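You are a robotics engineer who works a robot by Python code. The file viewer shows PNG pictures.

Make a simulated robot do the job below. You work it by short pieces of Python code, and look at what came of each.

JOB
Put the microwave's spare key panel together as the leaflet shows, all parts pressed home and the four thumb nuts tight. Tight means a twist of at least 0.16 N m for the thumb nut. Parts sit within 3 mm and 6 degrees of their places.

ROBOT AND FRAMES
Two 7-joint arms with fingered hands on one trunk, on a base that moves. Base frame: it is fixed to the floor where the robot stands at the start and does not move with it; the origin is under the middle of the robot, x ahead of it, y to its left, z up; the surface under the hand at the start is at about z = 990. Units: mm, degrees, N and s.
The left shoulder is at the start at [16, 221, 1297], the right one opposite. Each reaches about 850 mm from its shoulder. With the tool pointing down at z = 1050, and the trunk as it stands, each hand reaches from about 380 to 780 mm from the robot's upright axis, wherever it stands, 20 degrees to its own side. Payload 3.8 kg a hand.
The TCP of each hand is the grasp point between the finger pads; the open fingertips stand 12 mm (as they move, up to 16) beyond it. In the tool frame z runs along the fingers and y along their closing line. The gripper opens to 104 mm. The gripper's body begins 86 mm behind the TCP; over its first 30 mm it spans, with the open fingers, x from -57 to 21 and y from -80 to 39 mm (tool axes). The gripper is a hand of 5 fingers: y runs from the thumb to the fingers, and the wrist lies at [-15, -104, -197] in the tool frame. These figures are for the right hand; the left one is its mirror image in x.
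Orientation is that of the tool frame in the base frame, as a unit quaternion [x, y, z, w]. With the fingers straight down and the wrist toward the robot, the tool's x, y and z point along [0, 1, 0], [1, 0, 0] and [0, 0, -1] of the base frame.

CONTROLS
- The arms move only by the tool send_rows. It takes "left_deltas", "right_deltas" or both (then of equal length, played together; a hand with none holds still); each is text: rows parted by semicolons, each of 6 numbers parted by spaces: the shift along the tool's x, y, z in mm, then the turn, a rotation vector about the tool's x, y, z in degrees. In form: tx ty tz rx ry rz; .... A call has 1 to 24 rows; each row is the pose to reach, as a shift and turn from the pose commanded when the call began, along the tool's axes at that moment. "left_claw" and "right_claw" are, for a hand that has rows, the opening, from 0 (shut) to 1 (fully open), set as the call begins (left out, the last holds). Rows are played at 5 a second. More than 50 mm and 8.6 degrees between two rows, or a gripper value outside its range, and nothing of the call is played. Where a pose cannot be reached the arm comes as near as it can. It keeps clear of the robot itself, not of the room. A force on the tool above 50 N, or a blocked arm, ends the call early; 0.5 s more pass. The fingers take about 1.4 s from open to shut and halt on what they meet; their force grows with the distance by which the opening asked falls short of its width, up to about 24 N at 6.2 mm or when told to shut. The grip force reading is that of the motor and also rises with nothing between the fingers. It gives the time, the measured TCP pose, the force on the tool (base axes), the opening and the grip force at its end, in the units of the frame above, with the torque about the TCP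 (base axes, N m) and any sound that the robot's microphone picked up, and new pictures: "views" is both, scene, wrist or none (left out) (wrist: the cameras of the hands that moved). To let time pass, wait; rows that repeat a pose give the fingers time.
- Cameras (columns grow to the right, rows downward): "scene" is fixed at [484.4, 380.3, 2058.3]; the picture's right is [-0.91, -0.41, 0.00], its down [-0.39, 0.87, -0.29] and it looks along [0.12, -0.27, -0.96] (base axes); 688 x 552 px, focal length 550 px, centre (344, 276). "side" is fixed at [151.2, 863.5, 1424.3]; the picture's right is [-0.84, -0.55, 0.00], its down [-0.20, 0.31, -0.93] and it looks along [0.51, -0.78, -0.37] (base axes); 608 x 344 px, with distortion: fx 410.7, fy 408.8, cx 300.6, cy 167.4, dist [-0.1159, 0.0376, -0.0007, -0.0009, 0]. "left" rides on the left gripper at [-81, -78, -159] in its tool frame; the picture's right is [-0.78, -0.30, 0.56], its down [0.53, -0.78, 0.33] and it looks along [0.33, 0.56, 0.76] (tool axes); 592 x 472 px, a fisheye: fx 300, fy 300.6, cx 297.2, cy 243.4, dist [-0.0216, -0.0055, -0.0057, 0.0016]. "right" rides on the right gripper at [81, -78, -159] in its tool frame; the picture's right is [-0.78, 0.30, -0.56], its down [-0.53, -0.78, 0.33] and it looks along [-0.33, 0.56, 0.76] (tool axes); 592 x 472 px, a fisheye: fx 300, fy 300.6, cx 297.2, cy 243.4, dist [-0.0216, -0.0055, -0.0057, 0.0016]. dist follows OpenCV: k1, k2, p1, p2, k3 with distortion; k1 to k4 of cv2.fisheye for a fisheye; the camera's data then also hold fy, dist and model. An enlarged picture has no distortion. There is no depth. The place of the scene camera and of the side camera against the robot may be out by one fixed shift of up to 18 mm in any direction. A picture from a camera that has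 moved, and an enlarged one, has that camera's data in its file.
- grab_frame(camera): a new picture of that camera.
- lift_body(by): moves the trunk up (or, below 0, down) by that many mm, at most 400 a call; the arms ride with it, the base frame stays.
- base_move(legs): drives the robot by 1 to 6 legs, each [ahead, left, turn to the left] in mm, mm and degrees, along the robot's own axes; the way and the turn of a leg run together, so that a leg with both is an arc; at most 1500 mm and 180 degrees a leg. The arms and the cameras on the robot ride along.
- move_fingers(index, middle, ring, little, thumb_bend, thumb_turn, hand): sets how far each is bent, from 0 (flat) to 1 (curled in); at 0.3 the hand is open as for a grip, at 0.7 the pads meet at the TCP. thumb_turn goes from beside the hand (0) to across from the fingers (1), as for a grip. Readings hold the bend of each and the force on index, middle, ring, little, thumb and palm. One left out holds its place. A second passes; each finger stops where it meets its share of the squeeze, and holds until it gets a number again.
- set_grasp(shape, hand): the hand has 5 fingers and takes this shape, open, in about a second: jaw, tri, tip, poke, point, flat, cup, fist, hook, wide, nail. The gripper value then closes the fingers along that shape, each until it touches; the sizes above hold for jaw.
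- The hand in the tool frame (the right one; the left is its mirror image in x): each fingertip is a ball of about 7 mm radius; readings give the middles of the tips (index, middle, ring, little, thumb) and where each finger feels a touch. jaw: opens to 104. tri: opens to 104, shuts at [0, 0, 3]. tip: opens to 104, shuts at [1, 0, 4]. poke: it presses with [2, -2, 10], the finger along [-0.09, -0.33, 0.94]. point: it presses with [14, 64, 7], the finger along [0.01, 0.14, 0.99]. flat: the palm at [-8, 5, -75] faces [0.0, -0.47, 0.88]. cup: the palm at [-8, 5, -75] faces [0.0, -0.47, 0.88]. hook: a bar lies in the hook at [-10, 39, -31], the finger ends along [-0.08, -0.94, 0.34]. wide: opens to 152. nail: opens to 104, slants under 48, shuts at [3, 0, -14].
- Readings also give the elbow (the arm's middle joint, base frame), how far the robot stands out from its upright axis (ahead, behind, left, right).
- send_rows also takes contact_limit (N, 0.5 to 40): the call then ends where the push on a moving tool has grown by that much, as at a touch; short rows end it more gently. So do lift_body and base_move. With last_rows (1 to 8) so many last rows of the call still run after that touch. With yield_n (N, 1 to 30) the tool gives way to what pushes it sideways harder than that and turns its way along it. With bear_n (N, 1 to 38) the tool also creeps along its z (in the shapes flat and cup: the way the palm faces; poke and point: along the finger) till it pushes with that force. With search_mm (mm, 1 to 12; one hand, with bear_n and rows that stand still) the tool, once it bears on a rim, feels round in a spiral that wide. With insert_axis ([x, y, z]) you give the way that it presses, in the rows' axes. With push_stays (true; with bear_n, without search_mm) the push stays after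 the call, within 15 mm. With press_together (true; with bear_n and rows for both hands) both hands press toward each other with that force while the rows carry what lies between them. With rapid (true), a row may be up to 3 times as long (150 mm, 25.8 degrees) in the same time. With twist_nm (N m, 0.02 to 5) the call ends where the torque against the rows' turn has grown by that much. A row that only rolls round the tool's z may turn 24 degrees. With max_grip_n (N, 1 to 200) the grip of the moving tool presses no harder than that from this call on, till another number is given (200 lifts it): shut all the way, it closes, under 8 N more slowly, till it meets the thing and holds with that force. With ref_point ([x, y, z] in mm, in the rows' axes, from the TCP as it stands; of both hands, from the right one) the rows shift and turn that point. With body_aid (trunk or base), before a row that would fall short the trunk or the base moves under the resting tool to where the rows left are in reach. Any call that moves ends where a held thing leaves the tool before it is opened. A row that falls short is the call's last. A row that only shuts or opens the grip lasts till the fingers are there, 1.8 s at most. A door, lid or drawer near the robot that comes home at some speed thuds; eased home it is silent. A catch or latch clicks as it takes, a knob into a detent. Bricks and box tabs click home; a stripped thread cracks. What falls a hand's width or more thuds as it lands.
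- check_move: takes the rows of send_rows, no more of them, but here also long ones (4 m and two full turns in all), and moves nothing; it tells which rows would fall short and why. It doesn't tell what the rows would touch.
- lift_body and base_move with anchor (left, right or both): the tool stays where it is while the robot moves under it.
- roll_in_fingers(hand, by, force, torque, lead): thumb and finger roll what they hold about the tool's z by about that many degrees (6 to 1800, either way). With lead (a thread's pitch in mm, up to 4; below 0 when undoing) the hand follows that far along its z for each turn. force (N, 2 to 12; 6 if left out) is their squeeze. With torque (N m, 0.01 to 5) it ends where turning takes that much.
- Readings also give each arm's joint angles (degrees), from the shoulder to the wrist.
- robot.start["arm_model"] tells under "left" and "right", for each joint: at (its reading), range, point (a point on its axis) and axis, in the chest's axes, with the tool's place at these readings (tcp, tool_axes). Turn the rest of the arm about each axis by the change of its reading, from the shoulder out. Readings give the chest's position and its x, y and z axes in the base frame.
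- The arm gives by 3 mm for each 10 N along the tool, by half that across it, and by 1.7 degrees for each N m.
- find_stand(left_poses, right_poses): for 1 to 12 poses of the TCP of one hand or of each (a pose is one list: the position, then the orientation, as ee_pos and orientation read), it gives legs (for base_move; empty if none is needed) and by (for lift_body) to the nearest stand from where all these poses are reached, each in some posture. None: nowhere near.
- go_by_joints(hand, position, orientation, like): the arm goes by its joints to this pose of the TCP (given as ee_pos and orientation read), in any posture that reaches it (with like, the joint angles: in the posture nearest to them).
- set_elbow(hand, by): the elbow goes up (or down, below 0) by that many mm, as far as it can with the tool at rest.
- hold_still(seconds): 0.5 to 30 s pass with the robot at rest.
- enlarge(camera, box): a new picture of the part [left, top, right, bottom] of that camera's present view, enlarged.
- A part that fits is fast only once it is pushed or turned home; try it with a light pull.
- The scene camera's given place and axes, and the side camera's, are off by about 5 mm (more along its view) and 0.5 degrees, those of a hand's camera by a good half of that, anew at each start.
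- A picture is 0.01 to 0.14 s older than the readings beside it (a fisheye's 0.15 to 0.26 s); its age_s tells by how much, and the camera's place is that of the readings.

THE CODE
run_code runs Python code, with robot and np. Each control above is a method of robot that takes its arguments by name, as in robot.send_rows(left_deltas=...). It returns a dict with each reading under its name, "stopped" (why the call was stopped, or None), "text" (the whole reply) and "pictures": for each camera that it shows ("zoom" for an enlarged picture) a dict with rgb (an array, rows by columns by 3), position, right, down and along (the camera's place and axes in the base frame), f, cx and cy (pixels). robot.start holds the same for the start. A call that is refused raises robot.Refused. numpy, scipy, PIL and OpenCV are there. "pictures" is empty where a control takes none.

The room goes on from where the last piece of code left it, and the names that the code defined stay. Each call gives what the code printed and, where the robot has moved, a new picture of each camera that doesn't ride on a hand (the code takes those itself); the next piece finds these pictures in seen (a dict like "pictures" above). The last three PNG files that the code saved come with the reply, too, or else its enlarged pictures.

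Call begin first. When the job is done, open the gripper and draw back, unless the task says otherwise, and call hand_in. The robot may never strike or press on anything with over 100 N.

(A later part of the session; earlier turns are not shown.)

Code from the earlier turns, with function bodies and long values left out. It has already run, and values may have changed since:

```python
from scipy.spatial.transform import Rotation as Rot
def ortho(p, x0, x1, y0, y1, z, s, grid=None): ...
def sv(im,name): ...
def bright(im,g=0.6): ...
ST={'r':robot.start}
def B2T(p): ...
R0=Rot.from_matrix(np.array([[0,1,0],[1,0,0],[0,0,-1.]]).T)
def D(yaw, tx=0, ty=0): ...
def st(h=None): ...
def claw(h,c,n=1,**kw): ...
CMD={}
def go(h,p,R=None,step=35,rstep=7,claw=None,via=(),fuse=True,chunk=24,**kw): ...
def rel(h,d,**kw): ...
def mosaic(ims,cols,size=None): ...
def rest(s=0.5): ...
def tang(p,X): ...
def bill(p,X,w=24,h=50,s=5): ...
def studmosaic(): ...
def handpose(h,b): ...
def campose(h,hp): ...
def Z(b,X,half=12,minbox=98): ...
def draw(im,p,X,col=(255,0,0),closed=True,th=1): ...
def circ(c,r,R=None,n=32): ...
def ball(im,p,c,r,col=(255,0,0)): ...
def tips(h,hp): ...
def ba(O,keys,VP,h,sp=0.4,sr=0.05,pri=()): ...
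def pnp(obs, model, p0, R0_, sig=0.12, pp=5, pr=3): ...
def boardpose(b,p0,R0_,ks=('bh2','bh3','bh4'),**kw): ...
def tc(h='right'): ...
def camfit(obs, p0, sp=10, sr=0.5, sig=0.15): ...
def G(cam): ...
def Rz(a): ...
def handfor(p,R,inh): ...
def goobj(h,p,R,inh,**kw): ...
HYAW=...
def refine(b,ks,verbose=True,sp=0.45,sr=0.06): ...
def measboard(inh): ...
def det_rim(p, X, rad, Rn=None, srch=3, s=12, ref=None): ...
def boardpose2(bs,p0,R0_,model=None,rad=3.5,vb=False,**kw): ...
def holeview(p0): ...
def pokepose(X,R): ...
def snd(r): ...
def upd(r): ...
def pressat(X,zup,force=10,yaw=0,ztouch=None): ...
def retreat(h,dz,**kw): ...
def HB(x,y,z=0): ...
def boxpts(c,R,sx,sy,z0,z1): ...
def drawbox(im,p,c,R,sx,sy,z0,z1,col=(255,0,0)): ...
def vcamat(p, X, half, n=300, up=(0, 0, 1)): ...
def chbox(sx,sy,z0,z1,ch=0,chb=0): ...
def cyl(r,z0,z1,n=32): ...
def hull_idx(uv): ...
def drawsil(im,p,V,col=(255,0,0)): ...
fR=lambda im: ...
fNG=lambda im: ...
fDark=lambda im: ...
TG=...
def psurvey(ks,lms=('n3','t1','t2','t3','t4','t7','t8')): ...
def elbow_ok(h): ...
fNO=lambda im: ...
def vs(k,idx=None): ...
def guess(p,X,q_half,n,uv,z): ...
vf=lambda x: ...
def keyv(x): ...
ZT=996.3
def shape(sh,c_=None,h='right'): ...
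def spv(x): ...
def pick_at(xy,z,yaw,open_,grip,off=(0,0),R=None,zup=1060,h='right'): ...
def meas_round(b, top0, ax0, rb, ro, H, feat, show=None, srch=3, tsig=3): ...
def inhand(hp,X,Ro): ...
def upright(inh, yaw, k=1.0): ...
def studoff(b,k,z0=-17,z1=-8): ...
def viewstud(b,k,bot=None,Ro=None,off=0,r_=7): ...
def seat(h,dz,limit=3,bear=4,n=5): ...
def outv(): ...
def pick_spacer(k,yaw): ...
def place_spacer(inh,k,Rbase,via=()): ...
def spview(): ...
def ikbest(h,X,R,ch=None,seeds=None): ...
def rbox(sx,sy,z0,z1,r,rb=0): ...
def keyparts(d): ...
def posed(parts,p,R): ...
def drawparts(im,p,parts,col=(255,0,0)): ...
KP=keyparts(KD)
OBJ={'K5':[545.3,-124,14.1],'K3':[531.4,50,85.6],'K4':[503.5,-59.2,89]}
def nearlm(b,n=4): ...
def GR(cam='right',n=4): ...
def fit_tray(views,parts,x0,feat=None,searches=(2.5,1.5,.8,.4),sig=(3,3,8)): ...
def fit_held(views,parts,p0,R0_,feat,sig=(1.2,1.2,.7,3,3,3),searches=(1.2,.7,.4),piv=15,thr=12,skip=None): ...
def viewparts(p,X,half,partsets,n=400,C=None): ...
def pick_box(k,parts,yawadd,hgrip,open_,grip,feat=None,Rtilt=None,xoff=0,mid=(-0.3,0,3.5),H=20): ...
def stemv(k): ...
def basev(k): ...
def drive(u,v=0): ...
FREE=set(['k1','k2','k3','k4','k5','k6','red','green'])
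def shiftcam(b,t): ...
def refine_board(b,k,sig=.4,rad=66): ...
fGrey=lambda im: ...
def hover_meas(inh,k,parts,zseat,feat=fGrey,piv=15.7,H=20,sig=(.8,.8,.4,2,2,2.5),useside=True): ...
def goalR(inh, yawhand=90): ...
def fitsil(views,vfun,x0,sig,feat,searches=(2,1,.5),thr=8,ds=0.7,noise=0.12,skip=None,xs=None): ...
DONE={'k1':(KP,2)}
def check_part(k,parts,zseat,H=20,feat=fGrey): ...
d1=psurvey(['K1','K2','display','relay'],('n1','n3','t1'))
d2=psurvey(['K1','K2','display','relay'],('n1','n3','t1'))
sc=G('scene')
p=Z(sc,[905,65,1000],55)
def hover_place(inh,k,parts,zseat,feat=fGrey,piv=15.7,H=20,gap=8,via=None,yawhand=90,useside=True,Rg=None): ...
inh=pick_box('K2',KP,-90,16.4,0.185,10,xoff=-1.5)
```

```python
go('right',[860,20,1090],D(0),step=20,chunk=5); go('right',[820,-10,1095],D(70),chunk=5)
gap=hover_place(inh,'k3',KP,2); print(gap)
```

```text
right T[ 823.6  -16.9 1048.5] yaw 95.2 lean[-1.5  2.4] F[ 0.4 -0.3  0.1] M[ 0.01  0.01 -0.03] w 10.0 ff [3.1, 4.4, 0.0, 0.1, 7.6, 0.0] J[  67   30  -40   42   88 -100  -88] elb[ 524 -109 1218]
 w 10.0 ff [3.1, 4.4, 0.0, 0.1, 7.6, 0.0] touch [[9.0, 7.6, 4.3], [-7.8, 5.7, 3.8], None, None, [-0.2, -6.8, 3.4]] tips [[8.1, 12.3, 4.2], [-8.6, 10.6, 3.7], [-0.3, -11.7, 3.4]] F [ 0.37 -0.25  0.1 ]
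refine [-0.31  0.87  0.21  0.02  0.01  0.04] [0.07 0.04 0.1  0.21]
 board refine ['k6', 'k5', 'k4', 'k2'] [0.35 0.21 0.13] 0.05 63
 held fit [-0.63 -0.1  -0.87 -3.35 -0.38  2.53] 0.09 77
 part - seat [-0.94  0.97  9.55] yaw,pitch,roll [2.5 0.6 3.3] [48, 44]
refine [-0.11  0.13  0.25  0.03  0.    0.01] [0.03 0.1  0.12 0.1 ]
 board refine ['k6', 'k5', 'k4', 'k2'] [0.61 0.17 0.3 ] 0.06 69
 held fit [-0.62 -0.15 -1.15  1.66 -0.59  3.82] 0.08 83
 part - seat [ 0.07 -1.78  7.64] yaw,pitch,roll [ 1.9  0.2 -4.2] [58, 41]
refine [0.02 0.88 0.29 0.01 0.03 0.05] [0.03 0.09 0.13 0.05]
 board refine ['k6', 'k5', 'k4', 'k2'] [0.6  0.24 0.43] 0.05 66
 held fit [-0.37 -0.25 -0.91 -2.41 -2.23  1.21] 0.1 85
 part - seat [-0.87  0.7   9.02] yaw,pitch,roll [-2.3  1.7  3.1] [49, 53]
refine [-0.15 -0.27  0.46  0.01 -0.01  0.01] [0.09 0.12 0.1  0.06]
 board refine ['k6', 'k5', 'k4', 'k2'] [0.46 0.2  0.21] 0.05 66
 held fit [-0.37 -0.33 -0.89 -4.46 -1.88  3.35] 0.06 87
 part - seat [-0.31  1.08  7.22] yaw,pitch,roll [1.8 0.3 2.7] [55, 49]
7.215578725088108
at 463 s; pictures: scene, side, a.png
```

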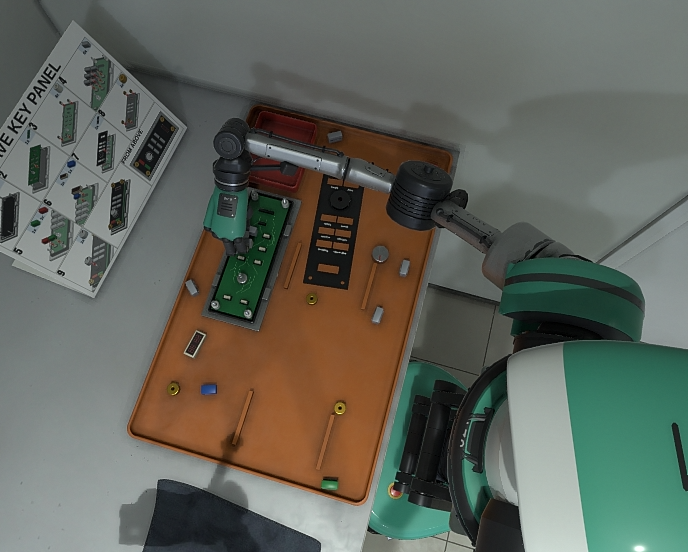

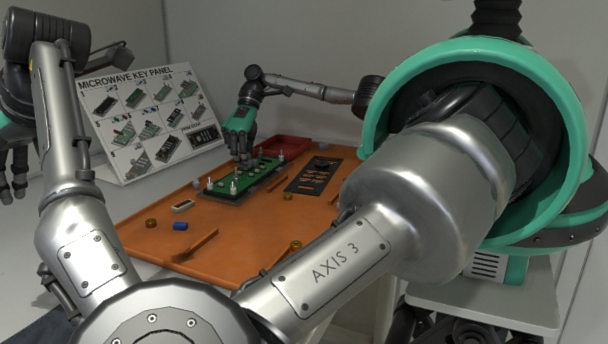

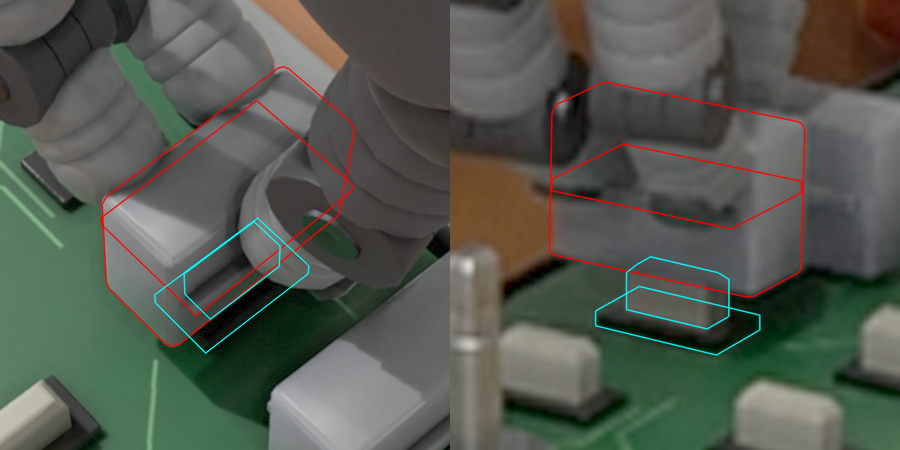

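```python
def tohand(p,hp):
    q=dict(p); q['position']=hp[1].inv().apply(p['position']-hp[0])
    for k in ['right','down','along']: q[k]=hp[1].inv().apply(p[k])
    return q
def station(inh,parts,feat=None,piv=15.7,H=20,yaws=(120,75,30),at=(665,165,1042),half=20,sigr=4):
    views=[]; feat=feat or fNO
    for i,y in enumerate(yaws):
        if i==0: go('right',[at[0],at[1],1090],D(y),chunk=5,step=25)
        go('right',at,D(y),step=20,chunk=7); rest(); b=G('right'); hp=b['hp']; c=hp[0]+hp[1].apply(inh[0]+inh[1].apply([0,0,H/2]))
        views.append(tohand(Z(G('side'),c,half),hp))
        if i==len(yaws)-1: views.append(tohand(Z(b,c,half+8),hp))
    nv=len(views); pv=np.array([0,0,piv]); R0_=inh[1]; p0=inh[0]
    def pose_(x):
        R=R0_*Rot.from_rotvec(np.radians(x[3:6])); return p0+R0_.apply(pv+x[:3])-R.apply(pv),R
    x=np.zeros(6); cur=list(views); sig=(1,1,.7,sigr,sigr,sigr)
    for it,srch in enumerate([(1.5,),(1,.7),(.7,.4),(.5,.4)]):
        if it>0:
            for i in range(nv-1):
                Pp=posed(parts,*pose_(x)); v=views[i]
                t,_,n,_=fitsil([v],lambda t:[V+t[0]*v['right']+t[1]*v['down'] for V in Pp],[0,0],[.4,.4],feat,searches=(1,.7),thr=14); cur[i]=shiftcam(v,t[0]*v['right']+t[1]*v['down'])
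        x,res,n,C=fitsil(cur,lambda x:posed(parts,*pose_(x)),np.zeros(6),sig,feat,searches=srch,thr=14,xs=x)
    p1,R1=pose_(x); print(' station',np.round(x,2),round(res,2),n,[len(c[1]) for c in C],'in hand',np.round(p1,1),np.round(np.degrees(min([(R1*Rz(a)*R0) for a in (90,-90,0,180)],key=lambda R:R.magnitude()).as_rotvec()),1))
    ims=[]
    for v in cur:
        q=vcamat(v,p1+R1.apply([0,0,H/2]),half+4,280,up=(0,0,-1)); im=bright(q['rgb']).copy(); drawparts(im,q,posed(parts,p1,R1)); ims.append(im)
    sv(mosaic(ims,4),'b.png'); go('right',[at[0],at[1],1090],step=20)
    return p1,R1
rel('right',[0,0,45],step=10)
inh=station(inh,KP)
```

```text
station [-0.49  0.04 -0.48 -3.17 -1.76  1.97] 0.04 306 [95, 90, 86, 72] in hand [ 0.3  0.1 21.2] [-0.7  0.4  3. ]
at 475 s; pictures: scene, side, b.png
```

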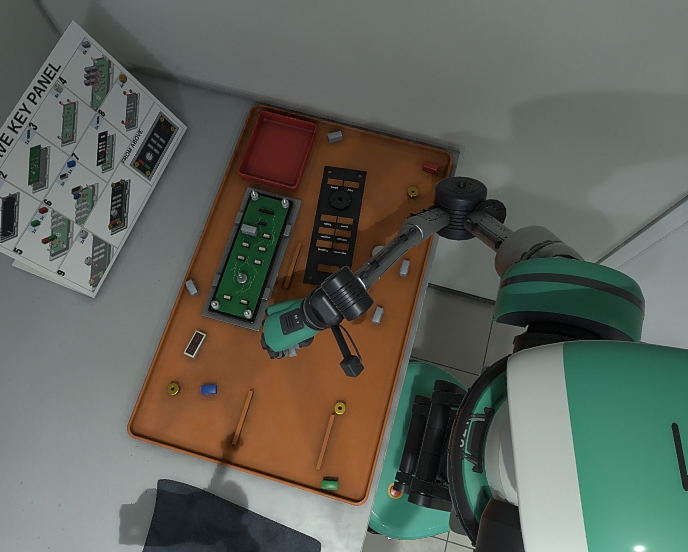

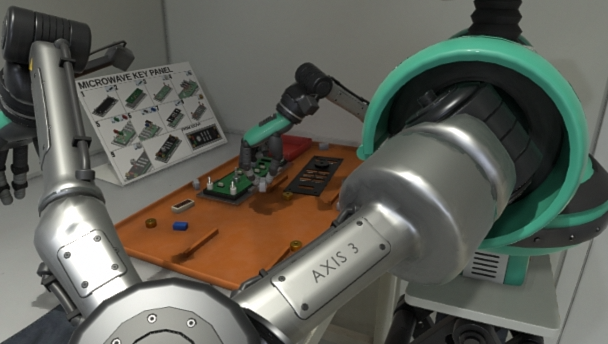

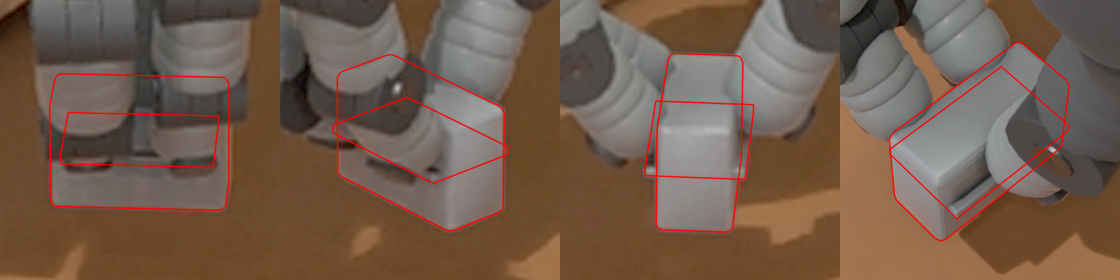

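```python
def refine_board(b,k,sig=.45,rad=66):
    side=b['cam']=='side'
    ks=[j for j in FREE if np.hypot(*(np.array(TG[j])-TG[k]))<(rad if not side else 160) and j!=k]
    dn=[j for j in DONE if np.hypot(*(np.array(TG[j])-TG[k]))<rad and j!=k] if len(ks)<2 else []
    if not ks and not dn: return b
    al=ks+dn; c0=np.mean([HB(*TG[j],4) for j in al],0); p=Z(b,c0,max(14,max(np.abs(HB(*TG[j])-c0)[:2].max() for j in al)+(12 if not dn else 20))*(.5 if side else 1))
    x=np.zeros(3)
    if ks:
        x,res,n,C=fitsil([p],lambda x:[stemv(j)+x for j in ks],[0,0,0],[sig,sig,sig*.6],fR,searches=(.9,.5),noise=.25,ds=1.5,thr=12); print(' board refine',b['cam'],ks,np.round(x,2),round(res,2),n)
    return shiftcam(b,x)
def hover_meas(inh,k,parts,zseat,feat=fGrey,piv=15.7,H=20,sig=(.8,.8,.5,.15,.15,.4),useside=True):
    rest(); b=refine_board(GR(),k); hp=b['hp']; p0,R0_=hp[0]+hp[1].apply(inh[0]),hp[1]*inh[1]
    pr=Z(b,p0+[0,0,H/2-4],28); ps=Z(refine_board(G('side'),k),p0+[0,0,H/2],20)
    p1,R1,C=fit_held([pr,ps] if useside else [pr],parts,p0,R0_,feat,sig=sig,piv=3,thr=8)
    T=HB(*TG[k],zseat); e=R1.as_euler('zyx',degrees=True); e[0]=(e[0]-HYAW+90)%180-90
    print(' part - seat',np.round(p1-T,2),'yaw,pitch,roll',np.round(e,1),[len(c[1]) for c in C])
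    sets=[(posed(parts,p1,R1),(255,0,0))]+([([stemv(k),basev(k)],(0,255,255))] if k in FREE else [])
    sv(mosaic([viewparts(pr,p1+[0,0,H/2-5],28,sets,400),viewparts(ps,p1+[0,0,H/2-5],28,sets,400)],2),'a.png')
    return inhand(CMD['right'],p1,R1),p1,R1
def hover_place(inh,k,parts,zseat,feat=fGrey,piv=15.7,H=20,gap=8,yawhand=90,useside=True,Rg=None):
    Rg=Rg or goalR(inh,yawhand)
    goobj('right',HB(*TG[k],55),Rg,inh,step=25,chunk=4); goobj('right',HB(*TG[k],zseat+gap+1.5),Rg,inh,step=8,contact_limit=3); st('right')
    for it in range(3):
        ih,p1,R1=hover_meas(inh,k,parts,zseat,feat,piv,H,useside=useside); d=HB(*TG[k],zseat+gap)-p1
        if np.abs(d[:2]).max()>4: raise RuntimeError('check')
        if np.abs(d[:2]).max()<.5: break
        rel('right',[d[0]*.8,d[1]*.8,min(0,d[2])*.5],fuse=False); p1=p1+[0,0,min(0,d[2])*.5]
    return p1[2]-HB(*TG[k],zseat)[2]
def insert(inh,k,parts,zseat,gap,feat=fGrey,H=20,limit=4):
    r=rel('right',[0,0,-gap-.7],step=1,contact_limit=limit,fuse=False); ok='snap' in r['text'] or 'click' in r['text']; r2=rest(); ok=ok or 'snap' in r2['text']; tc()
    ih,p1,R1=hover_meas(inh,k,parts,zseat,feat,H=H,sig=(1,1,1.5,.5,.5,1)); return ok,p1[2]-HB(*TG[k],zseat)[2]
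gap=hover_place(inh,'k3',KP,2); print(insert(inh,'k3',KP,2,gap))
```

```text
right T[ 822.9  -15.3 1049.1] yaw 93.0 lean[ 0.3 -1. ] F[0.2 0.6 0.1] M[ 0.04 -0.01 -0.03] w 10.2 ff [2.8, 4.7, 0.1, 0.0, 7.3, 0.0] J[ 64  32 -37  51  85 -98 -83] elb[ 516 -120 1205]
refine [-0.3   0.08  0.84  0.01 -0.01  0.05] [0.07 0.07 0.12 0.07]
 board refine right ['k6', 'k5', 'k4', 'k2'] [0.52 0.22 0.11] 0.05 66
 board refine side ['red', 'k6', 'green', 'k5', 'k4', 'k2'] [ 0.35 -0.2   0.2 ] 0.21 83
 held fit [-0.49 -0.8  -1.73 -0.05  0.11 -0.39] 0.09 78
 part - seat [-1.34  0.8   8.68] yaw,pitch,roll [-0.6  0.  -0.2] [48, 41]
refine [-0.83  0.41  0.59  0.04 -0.01  0.04] [0.03 0.08 0.11 0.06]
 board refine right ['k6', 'k5', 'k4', 'k2'] [0.52 0.26 0.13] 0.05 67
 board refine side ['red', 'k6', 'green', 'k5', 'k4', 'k2'] [ 0.34 -0.19  0.2 ] 0.21 85
 held fit [-0.42 -0.79 -1.45 -0.14  0.06 -0.23] 0.11 83
 part - seat [-0.57 -0.12  8.16] yaw,pitch,roll [-0.4  0.1 -0.1] [57, 45]
refine [-0.46  0.25  0.55  0.02 -0.    0.05] [0.05 0.08 0.11 0.04]
 board refine right ['k6', 'k5', 'k4', 'k2'] [0.57 0.25 0.13] 0.05 69
 board refine side ['red', 'k6', 'green', 'k5', 'k4', 'k2'] [ 0.34 -0.17  0.19] 0.21 82
 held fit [-0.4  -0.85 -1.25 -0.13  0.01  0.16] 0.07 76
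 part - seat [0.54 0.38 8.03] yaw,pitch,roll [-0.   0.1 -0.1] [58, 47]
 w 10.2 ff [2.8, 4.8, 0.0, 0.1, 7.4, 0.0] touch [[8.7, 7.2, 3.9], [-7.1, 6.7, 4.7], None, None, [-0.1, -6.2, 4.3]] tips [[8.5, 12.4, 3.6], [-8.6, 10.6, 3.7], [0.1, -12.0, 2.8]] F [0.01 0.25 0.09]
refine [-0.25  0.25  0.93  0.01  0.    0.06] [0.04 0.11 0.1  0.08]
 board refine right ['k6', 'k5', 'k4', 'k2'] [ 0.44 -0.05  0.1 ] 0.05 71
 board refine side ['red', 'k6', 'green', 'k5', 'k4', 'k2'] [ 0.07 -0.32  0.19] 0.18 89
 held fit [-0.5  -0.82 -1.54 -0.7   0.64 -0.84] 0.07 115
 part - seat [ 0.3   0.25 -0.19] yaw,pitch,roll [-1.  -0.5  0.5] [61, 68]
(False, np.float64(-0.18766618691529402))
at 487 s; pictures: scene, side, a.png
```

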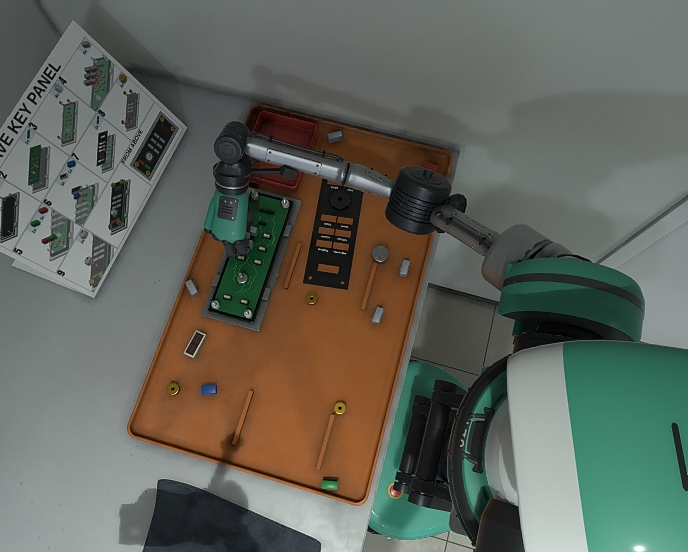

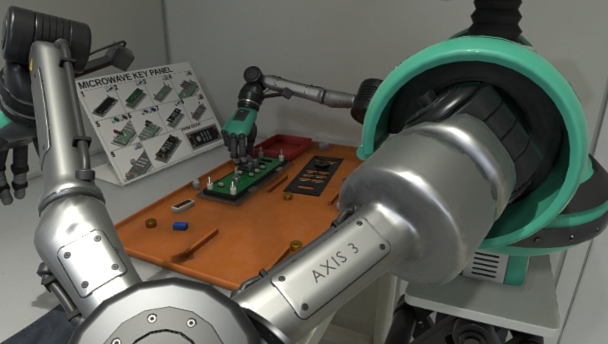

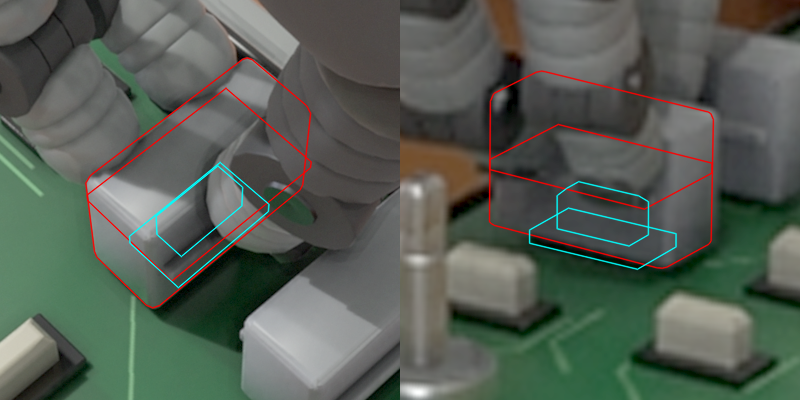

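```python
SN={'n':0}
def snd(r):
    s=[l for l in r['text'].split('\n') if l.lower().startswith('heard')]
    if s: print('  SOUND',s); SN['n']+=sum('snap' in l or 'click' in l for l in s)
def push_home(h='right',maxd=4,fmax=6):
    n0=SN['n']; d=0
    while d<maxd:
        rel(h,[0,0,-.7],fuse=False); d+=.7; r=rest(); F=B2T(r[h+'_mean force']); print('  push',round(d,1),np.round(F,1))
        if SN['n']>n0 or F[2]>fmax: break
    return SN['n']>n0
print(push_home()); tc()
```

```text
push 0.7 [-0.3  0.   0.6]
  SOUND ['heard: snap']
  push 1.4 [ 0.  -0.1  2.5]
True
 w 10.2 ff [3.0, 5.0, 0.0, 0.0, 8.3, 0.0] touch [[8.7, 7.3, 3.5], [-5.8, 6.9, 4.8], None, None, [0.4, -6.1, 4.3]] tips [[8.5, 12.4, 3.6], [-8.6, 10.6, 3.7], [0.1, -12.0, 2.8]] F [ 0.03 -0.14  2.55]
at 488 s; pictures: scene, side
```

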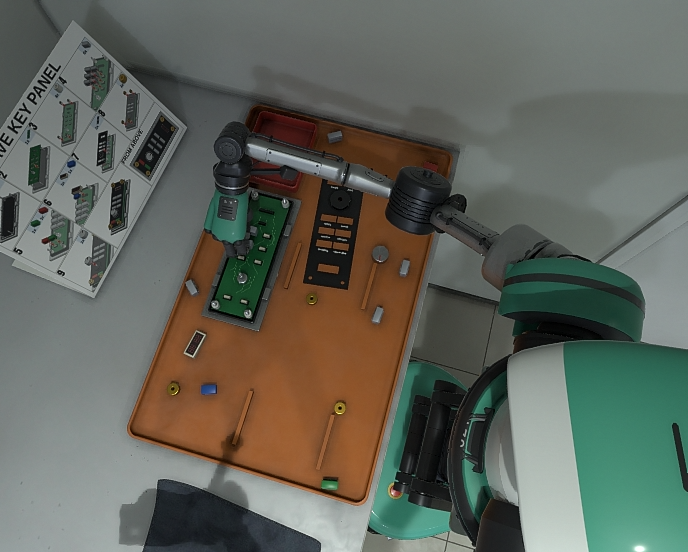

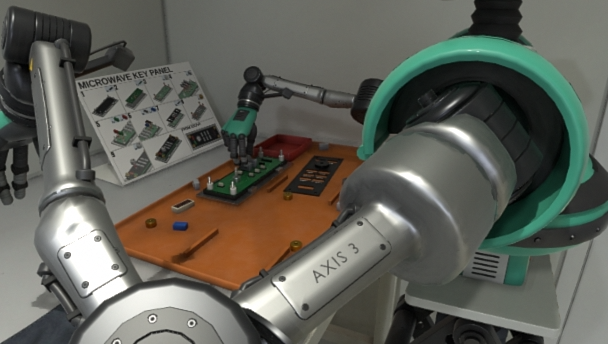

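```python
def release(k,parts,zseat,op=0.14,shift=(0,0.3)):
    rel('right',[shift[0],shift[1],0.8],fuse=False); claw('right',op,2); tc()
    r=rel('right',[0,0,12],step=3,contact_limit=3); rel('right',[0,0,35],step=12); FREE.discard(k); DONE[k]=(parts,zseat); rest()
release('k3',KP,2); im=check_part('k3',KP,2); sv(im,'c.png')
go('right',[850,60,1095],D(60),chunk=5)
inh=pick_box('K1',KP,90,16.6,0.18,10,xoff=-3)
```

```text
w 13.9 ff [0.4, 0.0, 0.0, 0.0, 0.4, 0.0] touch [[9.4, 6.7, 4.2], None, None, None, [1.3, -12.7, 3.7]] tips [[9.1, 14.0, 3.1], [-7.5, 13.6, 3.9], [-0.3, -14.5, 2.9]] F [0.48 0.08 0.73]
refine [-0.42 -0.04  0.07  0.01 -0.02  0.02] [0.1  0.06 0.1  0.17]
 board refine right ['k6', 'k5', 'k4', 'k2'] [-0.24 -0.48 -0.05] 0.03 87
 held fit [ 0.22  0.98  0.45  3.47 -0.29 -0.96] 0.05 142
right T[ 898.    99.2 1049.2] yaw 46.5 lean[ 0.1 -0. ] F[-0.4 -0.4 -0.3] M[-0.02  0.   -0.04] w 19.2 ff [0.0, 0.1, 0.1, 0.1, 0.0, 0.0] J[ 61  24 -41  62  64 -71 -27] elb[ 528  -78 1186]
out -155
refine [-0.32 -0.19 -0.35 -0.02 -0.02 -0.02] [0.05]
 tray fit [899.28  96.48 -43.69] 0.03 76
STOPPED: stopped in row 5 (right hand): the force on the tool changed by as much as was asked; the commanded pose now lies on the row's line, as far along as the tool got
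Traceback (most recent call last):
  File "code92", line 7, in <module>
    inh=pick_box('K1',KP,90,16.6,0.18,10,xoff=-3)
  File "code80", line 37, in pick_box
    if r['stopped']: raise RuntimeError('touch')
                     ^^^^^^^^^^^^^^^^^^^^^^^^^^^
RuntimeError: touch
at 500 s; pictures: scene, side, c.png, a.png
```

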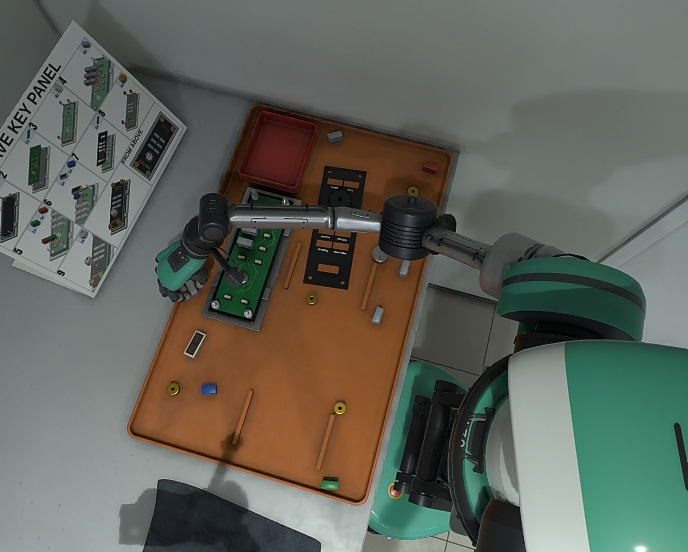

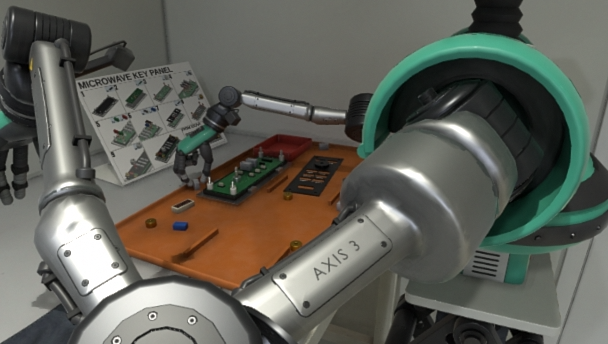

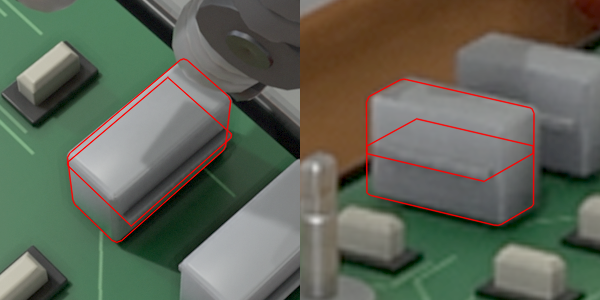

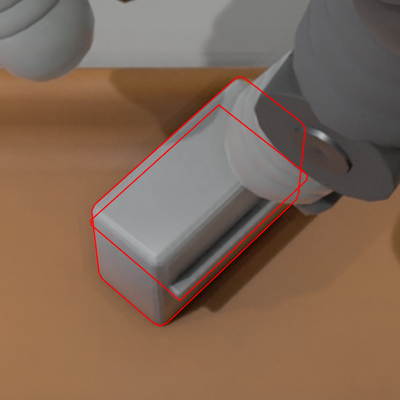

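```python
rest(); st('right'); tc(); b=G('right'); x=OBJ['K1']; p=Z(b,[x[0],x[1],1010],30); sv(viewparts(p,[x[0],x[1],1012],30,[(posed(KP,[x[0],x[1],ZT],Rz(x[2])),(255,0,0))]),'a.png'); print(tips('right',b['hp']))
```

```text
right T[ 897.5   98.5 1017.6] yaw 46.6 lean[ 0.4 -0.2] F[-1.1  0.3  2.5] M[-0.01 -0.05  0.04] w 19.5 ff [0.0, 2.9, 0.1, 0.1, 0.1, 0.0] J[ 59  23 -41  60  63 -68 -29] elb[ 521  -71 1176]
 w 19.5 ff [0.0, 2.9, 0.1, 0.1, 0.1, 0.0] touch [None, [-13.0, 14.9, 10.2], None, None, None] tips [[8.9, 15.7, 4.2], [-8.9, 16.2, 3.4], [-0.2, -16.9, 2.9]] F [-0.9   0.24  1.39]
[[ 901.149  115.699 1013.732]
 [ 914.406  103.818 1014.634]
 [ 909.397   75.758 1073.078]
 [ 916.655   67.482 1079.939]
 [ 885.318   85.783 1015.022]]
at 501 s; pictures: scene, side, a.png
```

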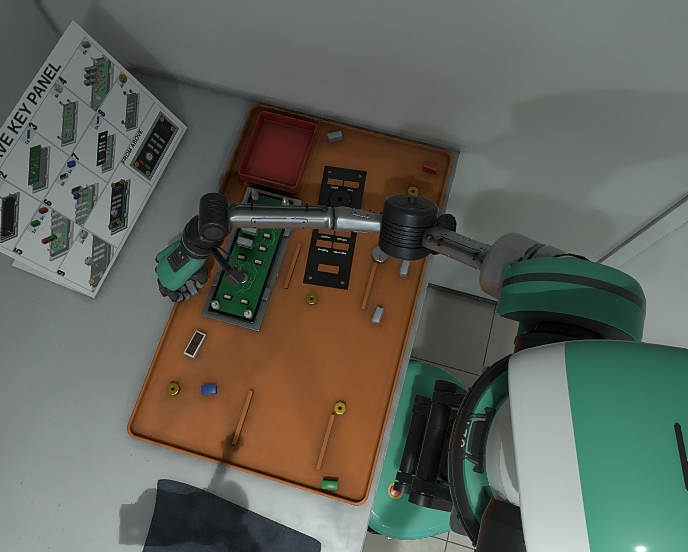

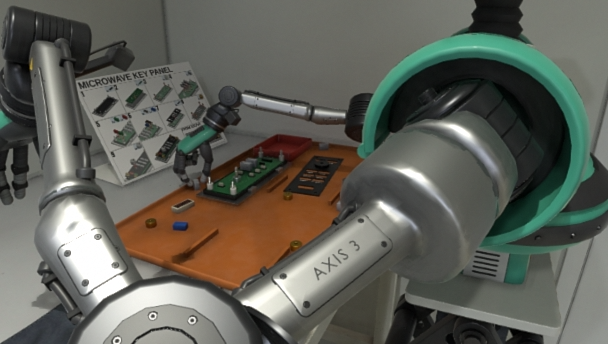

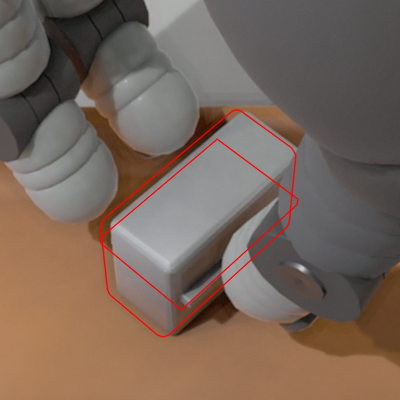

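```python
r=claw('right',0.0,3,max_grip_n=3); rest(); tc()
r=rel('right',[0,0,1.5],fuse=False); r=rel('right',[-11,0,0],step=3,contact_limit=3,fuse=False); r=rel('right',[0,0,-1.6],fuse=False); rest(); tc()
claw('right',0.2,2); rel('right',[0,0,30],step=6); rest()
b=GR(); x0=OBJ['K1']+[-10,0,0]; p=Z(b,[x0[0],x0[1],1006],30); x,res,n,C=fit_tray([p],KP,x0,searches=(4,2.5,1.5,.8,.4)); print(x,res,n)
sv(viewparts(p,[x[0],x[1],1008],30,[(posed(KP,[x[0],x[1],ZT],Rz(x[2])),(255,0,0))]),'a.png')
```

```text
w 10.3 ff [1.1, 1.6, 0.0, 0.0, 2.6, 0.0] touch [[8.6, 6.5, 3.6], [-6.8, 5.7, 3.9], None, None, [-0.9, -7.1, 3.8]] tips [[8.8, 11.6, 4.1], [-7.8, 12.6, 3.3], [-0.5, -13.4, 3.0]] F [-0.12 -0.13 -0.3 ]
 w 10.4 ff [1.5, 1.3, 0.0, 0.0, 2.8, 0.1] touch [[8.7, 5.0, 4.0], [-8.1, 5.6, 4.5], None, None, [-0.1, -6.4, 5.6]] tips [[8.8, 11.6, 4.1], [-7.8, 12.6, 3.3], [-0.5, -13.4, 3.0]] F [-0.06 -0.07  0.18]
refine [-1.24  0.16 -0.04  0.01 -0.05 -0.01] [0.05]
[889.174  96.707 -44.979] 0.04386085983329144 93
at 509 s; pictures: scene, side, a.png
```

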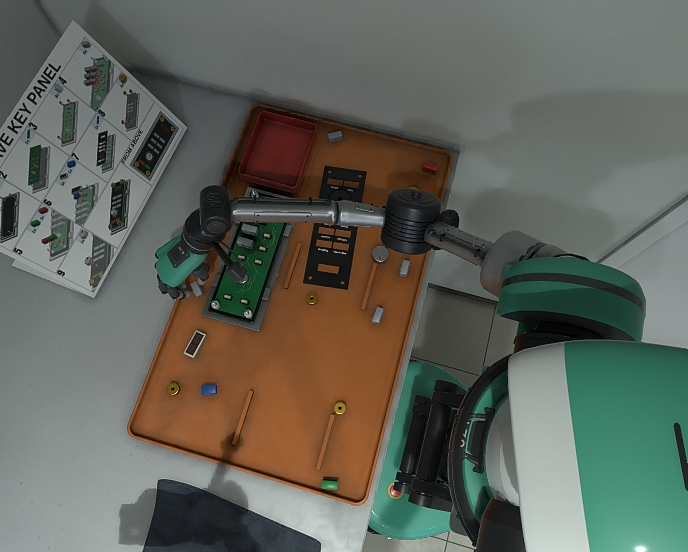

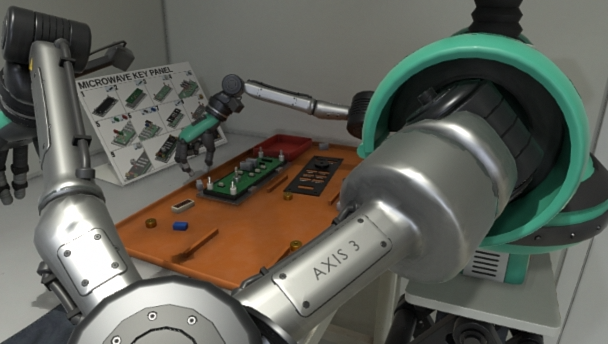

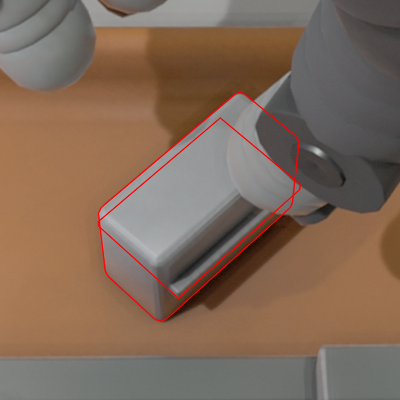

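```python
OBJ['K1']=x
def fit_held(views,parts,p0,R0_,feat,sig=(1.2,1.2,.7,1,1,3),searches=(1.2,.7,.4),piv=15,thr=12,skip=None):
    pv=np.array([0,0,piv])
    def pose_(x):
        R=R0_*Rot.from_rotvec(np.radians(x[3:])); return p0+R0_.apply(pv+x[:3])-R.apply(pv),R
    x,res,n,C=fitsil(views,lambda x:posed(parts,*pose_(x)),np.zeros(6),sig,feat,searches=searches,thr=thr,skip=skip)
    print(' held fit',np.round(x,2),round(res,2),n); return pose_(x)+(C,)
def place_key(inh,k,parts=None,zseat=2,feat=fGrey,H=20,**kw):
    parts=parts or KP
    gap=hover_place(inh,k,parts,zseat,feat,H=H,**kw); n0=SN['n']
    ok,dz=insert(inh,k,parts,zseat,gap,feat,H); print('after insert',ok,round(dz,2))
    if dz>1.5: raise RuntimeError('not down')
    if SN['n']==n0 and not push_home(): raise RuntimeError('no snap')
inh=pick_box('K1',KP,90,16.0,0.185,10)
rel('right',[0,0,45],step=15); inh=station(inh,KP)
place_key(inh,'k5')
```

```text
right T[ 888.4   96.9 1048.4] yaw 45.1 lean[-0.4  0.1] F[ 0.7  0.2 -1.3] M[-0.   -0.02  0.  ] w 18.6 ff [0.0, 0.1, 0.0, 0.0, 0.0, 0.0] J[ 59  25 -40  66  62 -71 -24] elb[ 520  -88 1179]
out -163
refine [-0.58 -0.02 -0.19 -0.01 -0.03 -0.02] [0.05]
 tray fit [889.43  96.96 -44.93] 0.04 91
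 w 8.3 ff [4.6, 4.8, 0.1, 0.1, 9.1, 0.0] touch [[7.8, 6.9, 4.7], [-8.8, 7.8, 4.8], None, None, [-0.6, -6.6, 2.8]] tips [[8.7, 11.1, 3.1], [-8.1, 11.4, 3.9], [0.1, -11.2, 3.6]] F [ 0.12 -0.54 -0.12]
 w 8.3 ff [4.7, 5.0, 0.1, 0.0, 9.1, 0.1] touch [[7.8, 7.0, 3.9], [-8.8, 7.6, 4.4], None, None, [0.2, -6.6, 2.6]] tips [[8.7, 11.1, 3.1], [-8.1, 11.4, 3.9], [0.1, -11.2, 3.6]] F [-0.09 -0.13 -0.23]
 held fit [ 0.33 -0.41 -0.11 -1.56 -0.44 -1.1 ] 0.03 55
[-0.735 -0.834 19.605] [ 1.5 -0.4  1.1]
 station [ 0.43 -0.23 -0.66 -0.73  1.36  0.31] 0.05 320 [112, 85, 85, 67] in hand [-0.8 -1.3 20.2] [2.2 1.  0.8]
right T[ 821.7   15.1 1047.4] yaw 91.0 lean[0.8 1.9] F[ 0.1  0.4 -0.8] M[-0.01  0.01  0.01] w 8.7 ff [4.9, 4.2, 0.0, 0.1, 8.8, 0.0] J[ 60  31 -35  56  85 -95 -78] elb[ 511 -112 1192]
refine [-0.29  0.24 -0.15 -0.03 -0.03  0.04] [0.02 0.09 0.05]
 board refine right ['k6', 'k4'] [-0.33 -0.89 -0.13] 0.06 45
 board refine side ['red', 'k6', 'green', 'k4', 'k2'] [-0.38 -0.61  0.22] 0.2 71
 held fit [-0.38 -0.47  0.59 -0.02 -0.05 -0.16] 0.1 57
 part - seat [-0.56  1.32 10.18] yaw,pitch,roll [-0.3  0.1 -0.3] [46, 30]
refine [-0.33  0.31 -0.22 -0.03 -0.03  0.04] [0.01 0.06 0.05]
 board refine right ['k6', 'k4'] [-0.39 -0.81 -0.15] 0.05 45
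 board refine side ['red', 'k6', 'green', 'k4', 'k2'] [-0.38 -0.62  0.22] 0.2 71
 held fit [ 0.32  0.45 -0.75  0.   -0.03  0.55] 0.11 63
 part - seat [0.94 0.37 7.46] yaw,pitch,roll [ 0.4  0.1 -0.3] [55, 33]
refine [-0.26  0.48 -0.48 -0.04 -0.04  0.04] [0.01 0.08 0.07]
 board refine right ['k6', 'k4'] [-0.43 -0.89 -0.19] 0.04 45
 board refine side ['red', 'k6', 'green', 'k4', 'k2'] [-0.37 -0.62  0.23] 0.2 71
 held fit [-0.12 -0.07  0.25  0.05 -0.04  0.43] 0.06 76
 part - seat [-0.2  -0.31  8.13] yaw,pitch,roll [ 0.3  0.1 -0.2] [56, 33]
  SOUND ['heard: snap']
 w 8.9 ff [4.9, 5.3, 0.0, 0.0, 9.0, 0.0] touch [[8.8, 6.5, 4.2], [-8.9, 5.8, 5.9], None, None, [0.4, -6.9, 3.0]] tips [[9.4, 10.9, 4.5], [-9.4, 11.3, 3.7], [-0.5, -12.5, 3.4]] F [1.65 0.48 0.84]
refine [-0.14  0.31  0.6  -0.02 -0.04  0.13] [0.04 0.04 0.29 0.08]
 board refine right ['k6', 'k4'] [-0.35 -0.81 -0.11] 0.07 43
 board refine side ['red', 'k6', 'green', 'k4', 'k2'] [-0.46 -0.62  0.19] 0.2 75
 held fit [ 0.47  0.01 -0.05  0.25 -0.55  0.04] 0.09 105
 part - seat [ 0.29  0.17 -0.28] yaw,pitch,roll [-0.1 -0.4 -0. ] [55, 68]
after insert True -0.28
at 541 s; pictures: scene, side, b.png, a.png
```

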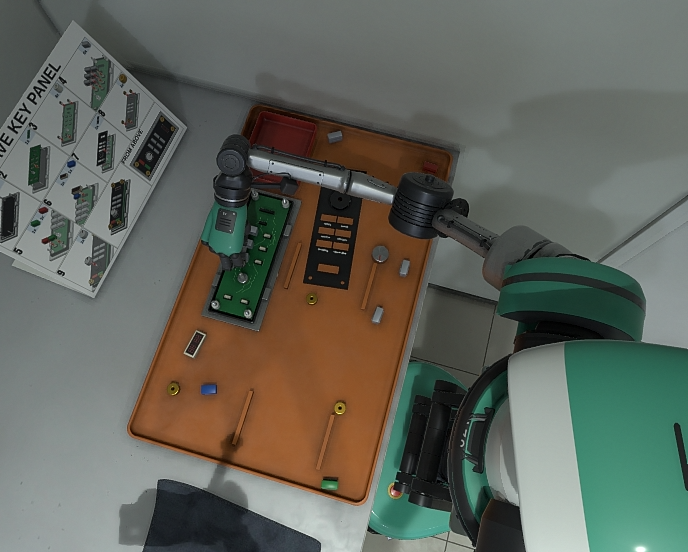

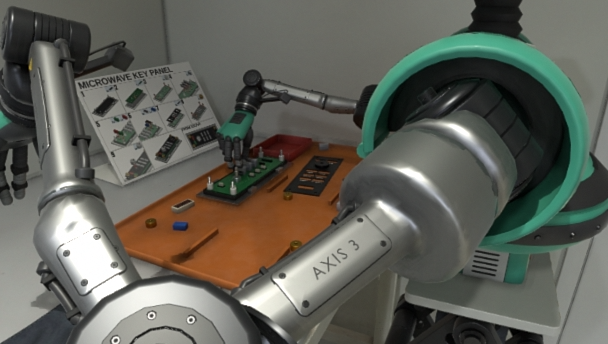

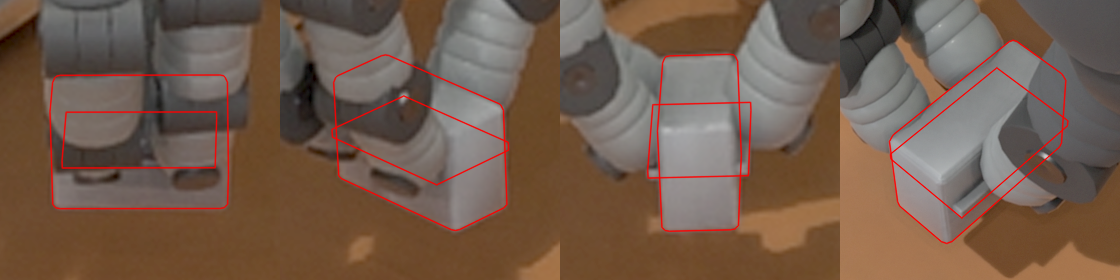

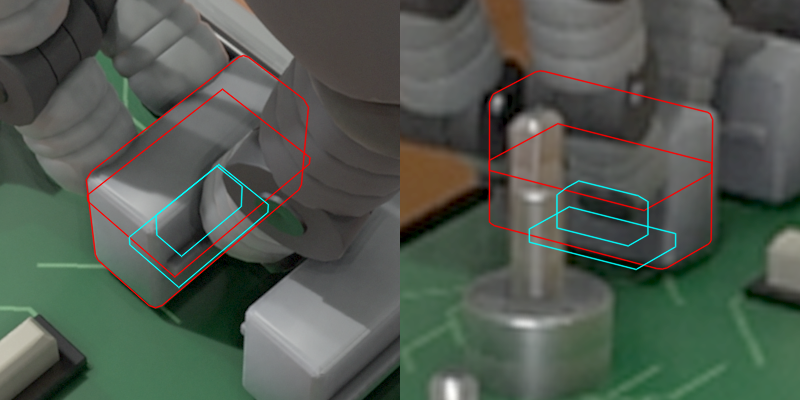

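```python
release('k5',KP,2)
go('right',[760,20,1100],D(45),chunk=5); go('right',[740,30,1100],D(0),chunk=7); drive(-170); st('right')
inh=pick_box('K3',KP,-90,16.0,0.2,10)
go('right',[570,40,1100],D(10),step=20,chunk=5); drive(45); st('right')
inh=station(inh,KP,yaws=(30,75,120))
```

```text
w 13.3 ff [0.1, 0.0, 0.1, 0.1, 3.5, 0.1] touch [None, None, None, None, [0.1, -18.7, 1.6]] tips [[7.8, 12.9, 4.0], [-9.5, 12.6, 3.3], [-0.9, -14.1, 3.0]] F [1.67 0.55 1.21]
base [  20.7  242.  1305.8] [9.4, 245.1, 8.1]
right T[ 524.    29.3 1100.2] yaw 0.0 lean[ 0.3 -0. ] F[-0.2  0.3  0.2] M[-0.03 -0.02  0.01] w 14.0 ff [0.1, 0.0, 0.0, 0.0, 0.0, 0.1] J[ 38  50 -31 121  41 -90  42] elb[ 201 -195 1159]
right T[ 530.6   50.1 1047.7] yaw -4.3 lean[ 0.2 -0. ] F[ 0.7 -0.8  0. ] M[0. 0. 0.] w 19.5 ff [0.0, 0.1, 0.0, 0.0, 0.0, 0.1] J[ 35  45 -36 118  31 -87  48] elb[ 200 -177 1139]
out -254
refine [0.35 0.21 0.23 0.05 0.   0.  ] [0.05]
 tray fit [531.59  49.95  84.7 ] 0.06 116
 w 9.5 ff [4.9, 5.4, 0.0, 0.1, 9.5, 0.0] touch [[8.8, 7.0, 4.4], [-9.2, 7.0, 5.2], None, None, [-0.4, -6.5, 3.5]] tips [[8.1, 11.9, 3.8], [-8.8, 11.5, 5.0], [-0.5, -11.8, 2.8]] F [ 0.07 -0.02  0.26]
 w 9.3 ff [4.3, 5.3, 0.1, 0.0, 9.1, 0.1] touch [[7.3, 6.3, 3.9], [-8.7, 7.1, 5.5], None, None, [-0.7, -6.6, 3.0]] tips [[8.2, 11.4, 4.0], [-8.8, 11.5, 5.0], [-0.7, -12.9, 3.7]] F [-0.34 -0.05 -0.14]
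 held fit [-0.2   0.46 -0.52  2.19  0.24 -0.19] 0.02 65
[-0.547 -1.012 20.01 ] [ 2.  -0.2  0. ]
base [ 231.5  243.5 1306.1] [223.1, 277.1, 7.8]
right T[ 785.4   41.5 1100.4] yaw 10.0 lean[-0.1 -0.1] F[-0.6 -0.3 -0.4] M[0.01 0.01 0.  ] w 7.9 ff [4.6, 5.1, 0.0, 0.0, 9.4, 0.1] J[ 44  44 -33 108  45 -84  28] elb[ 444 -174 1159]
 station [ 0.33 -0.07  0.09  0.42 -2.93  0.08] 0.06 296 [85, 86, 110, 70] in hand [ 0.6 -1.1 19.9] [ 2.5  2.7 -0. ]
at 576 s; pictures: scene, side, a.png, b.png
```

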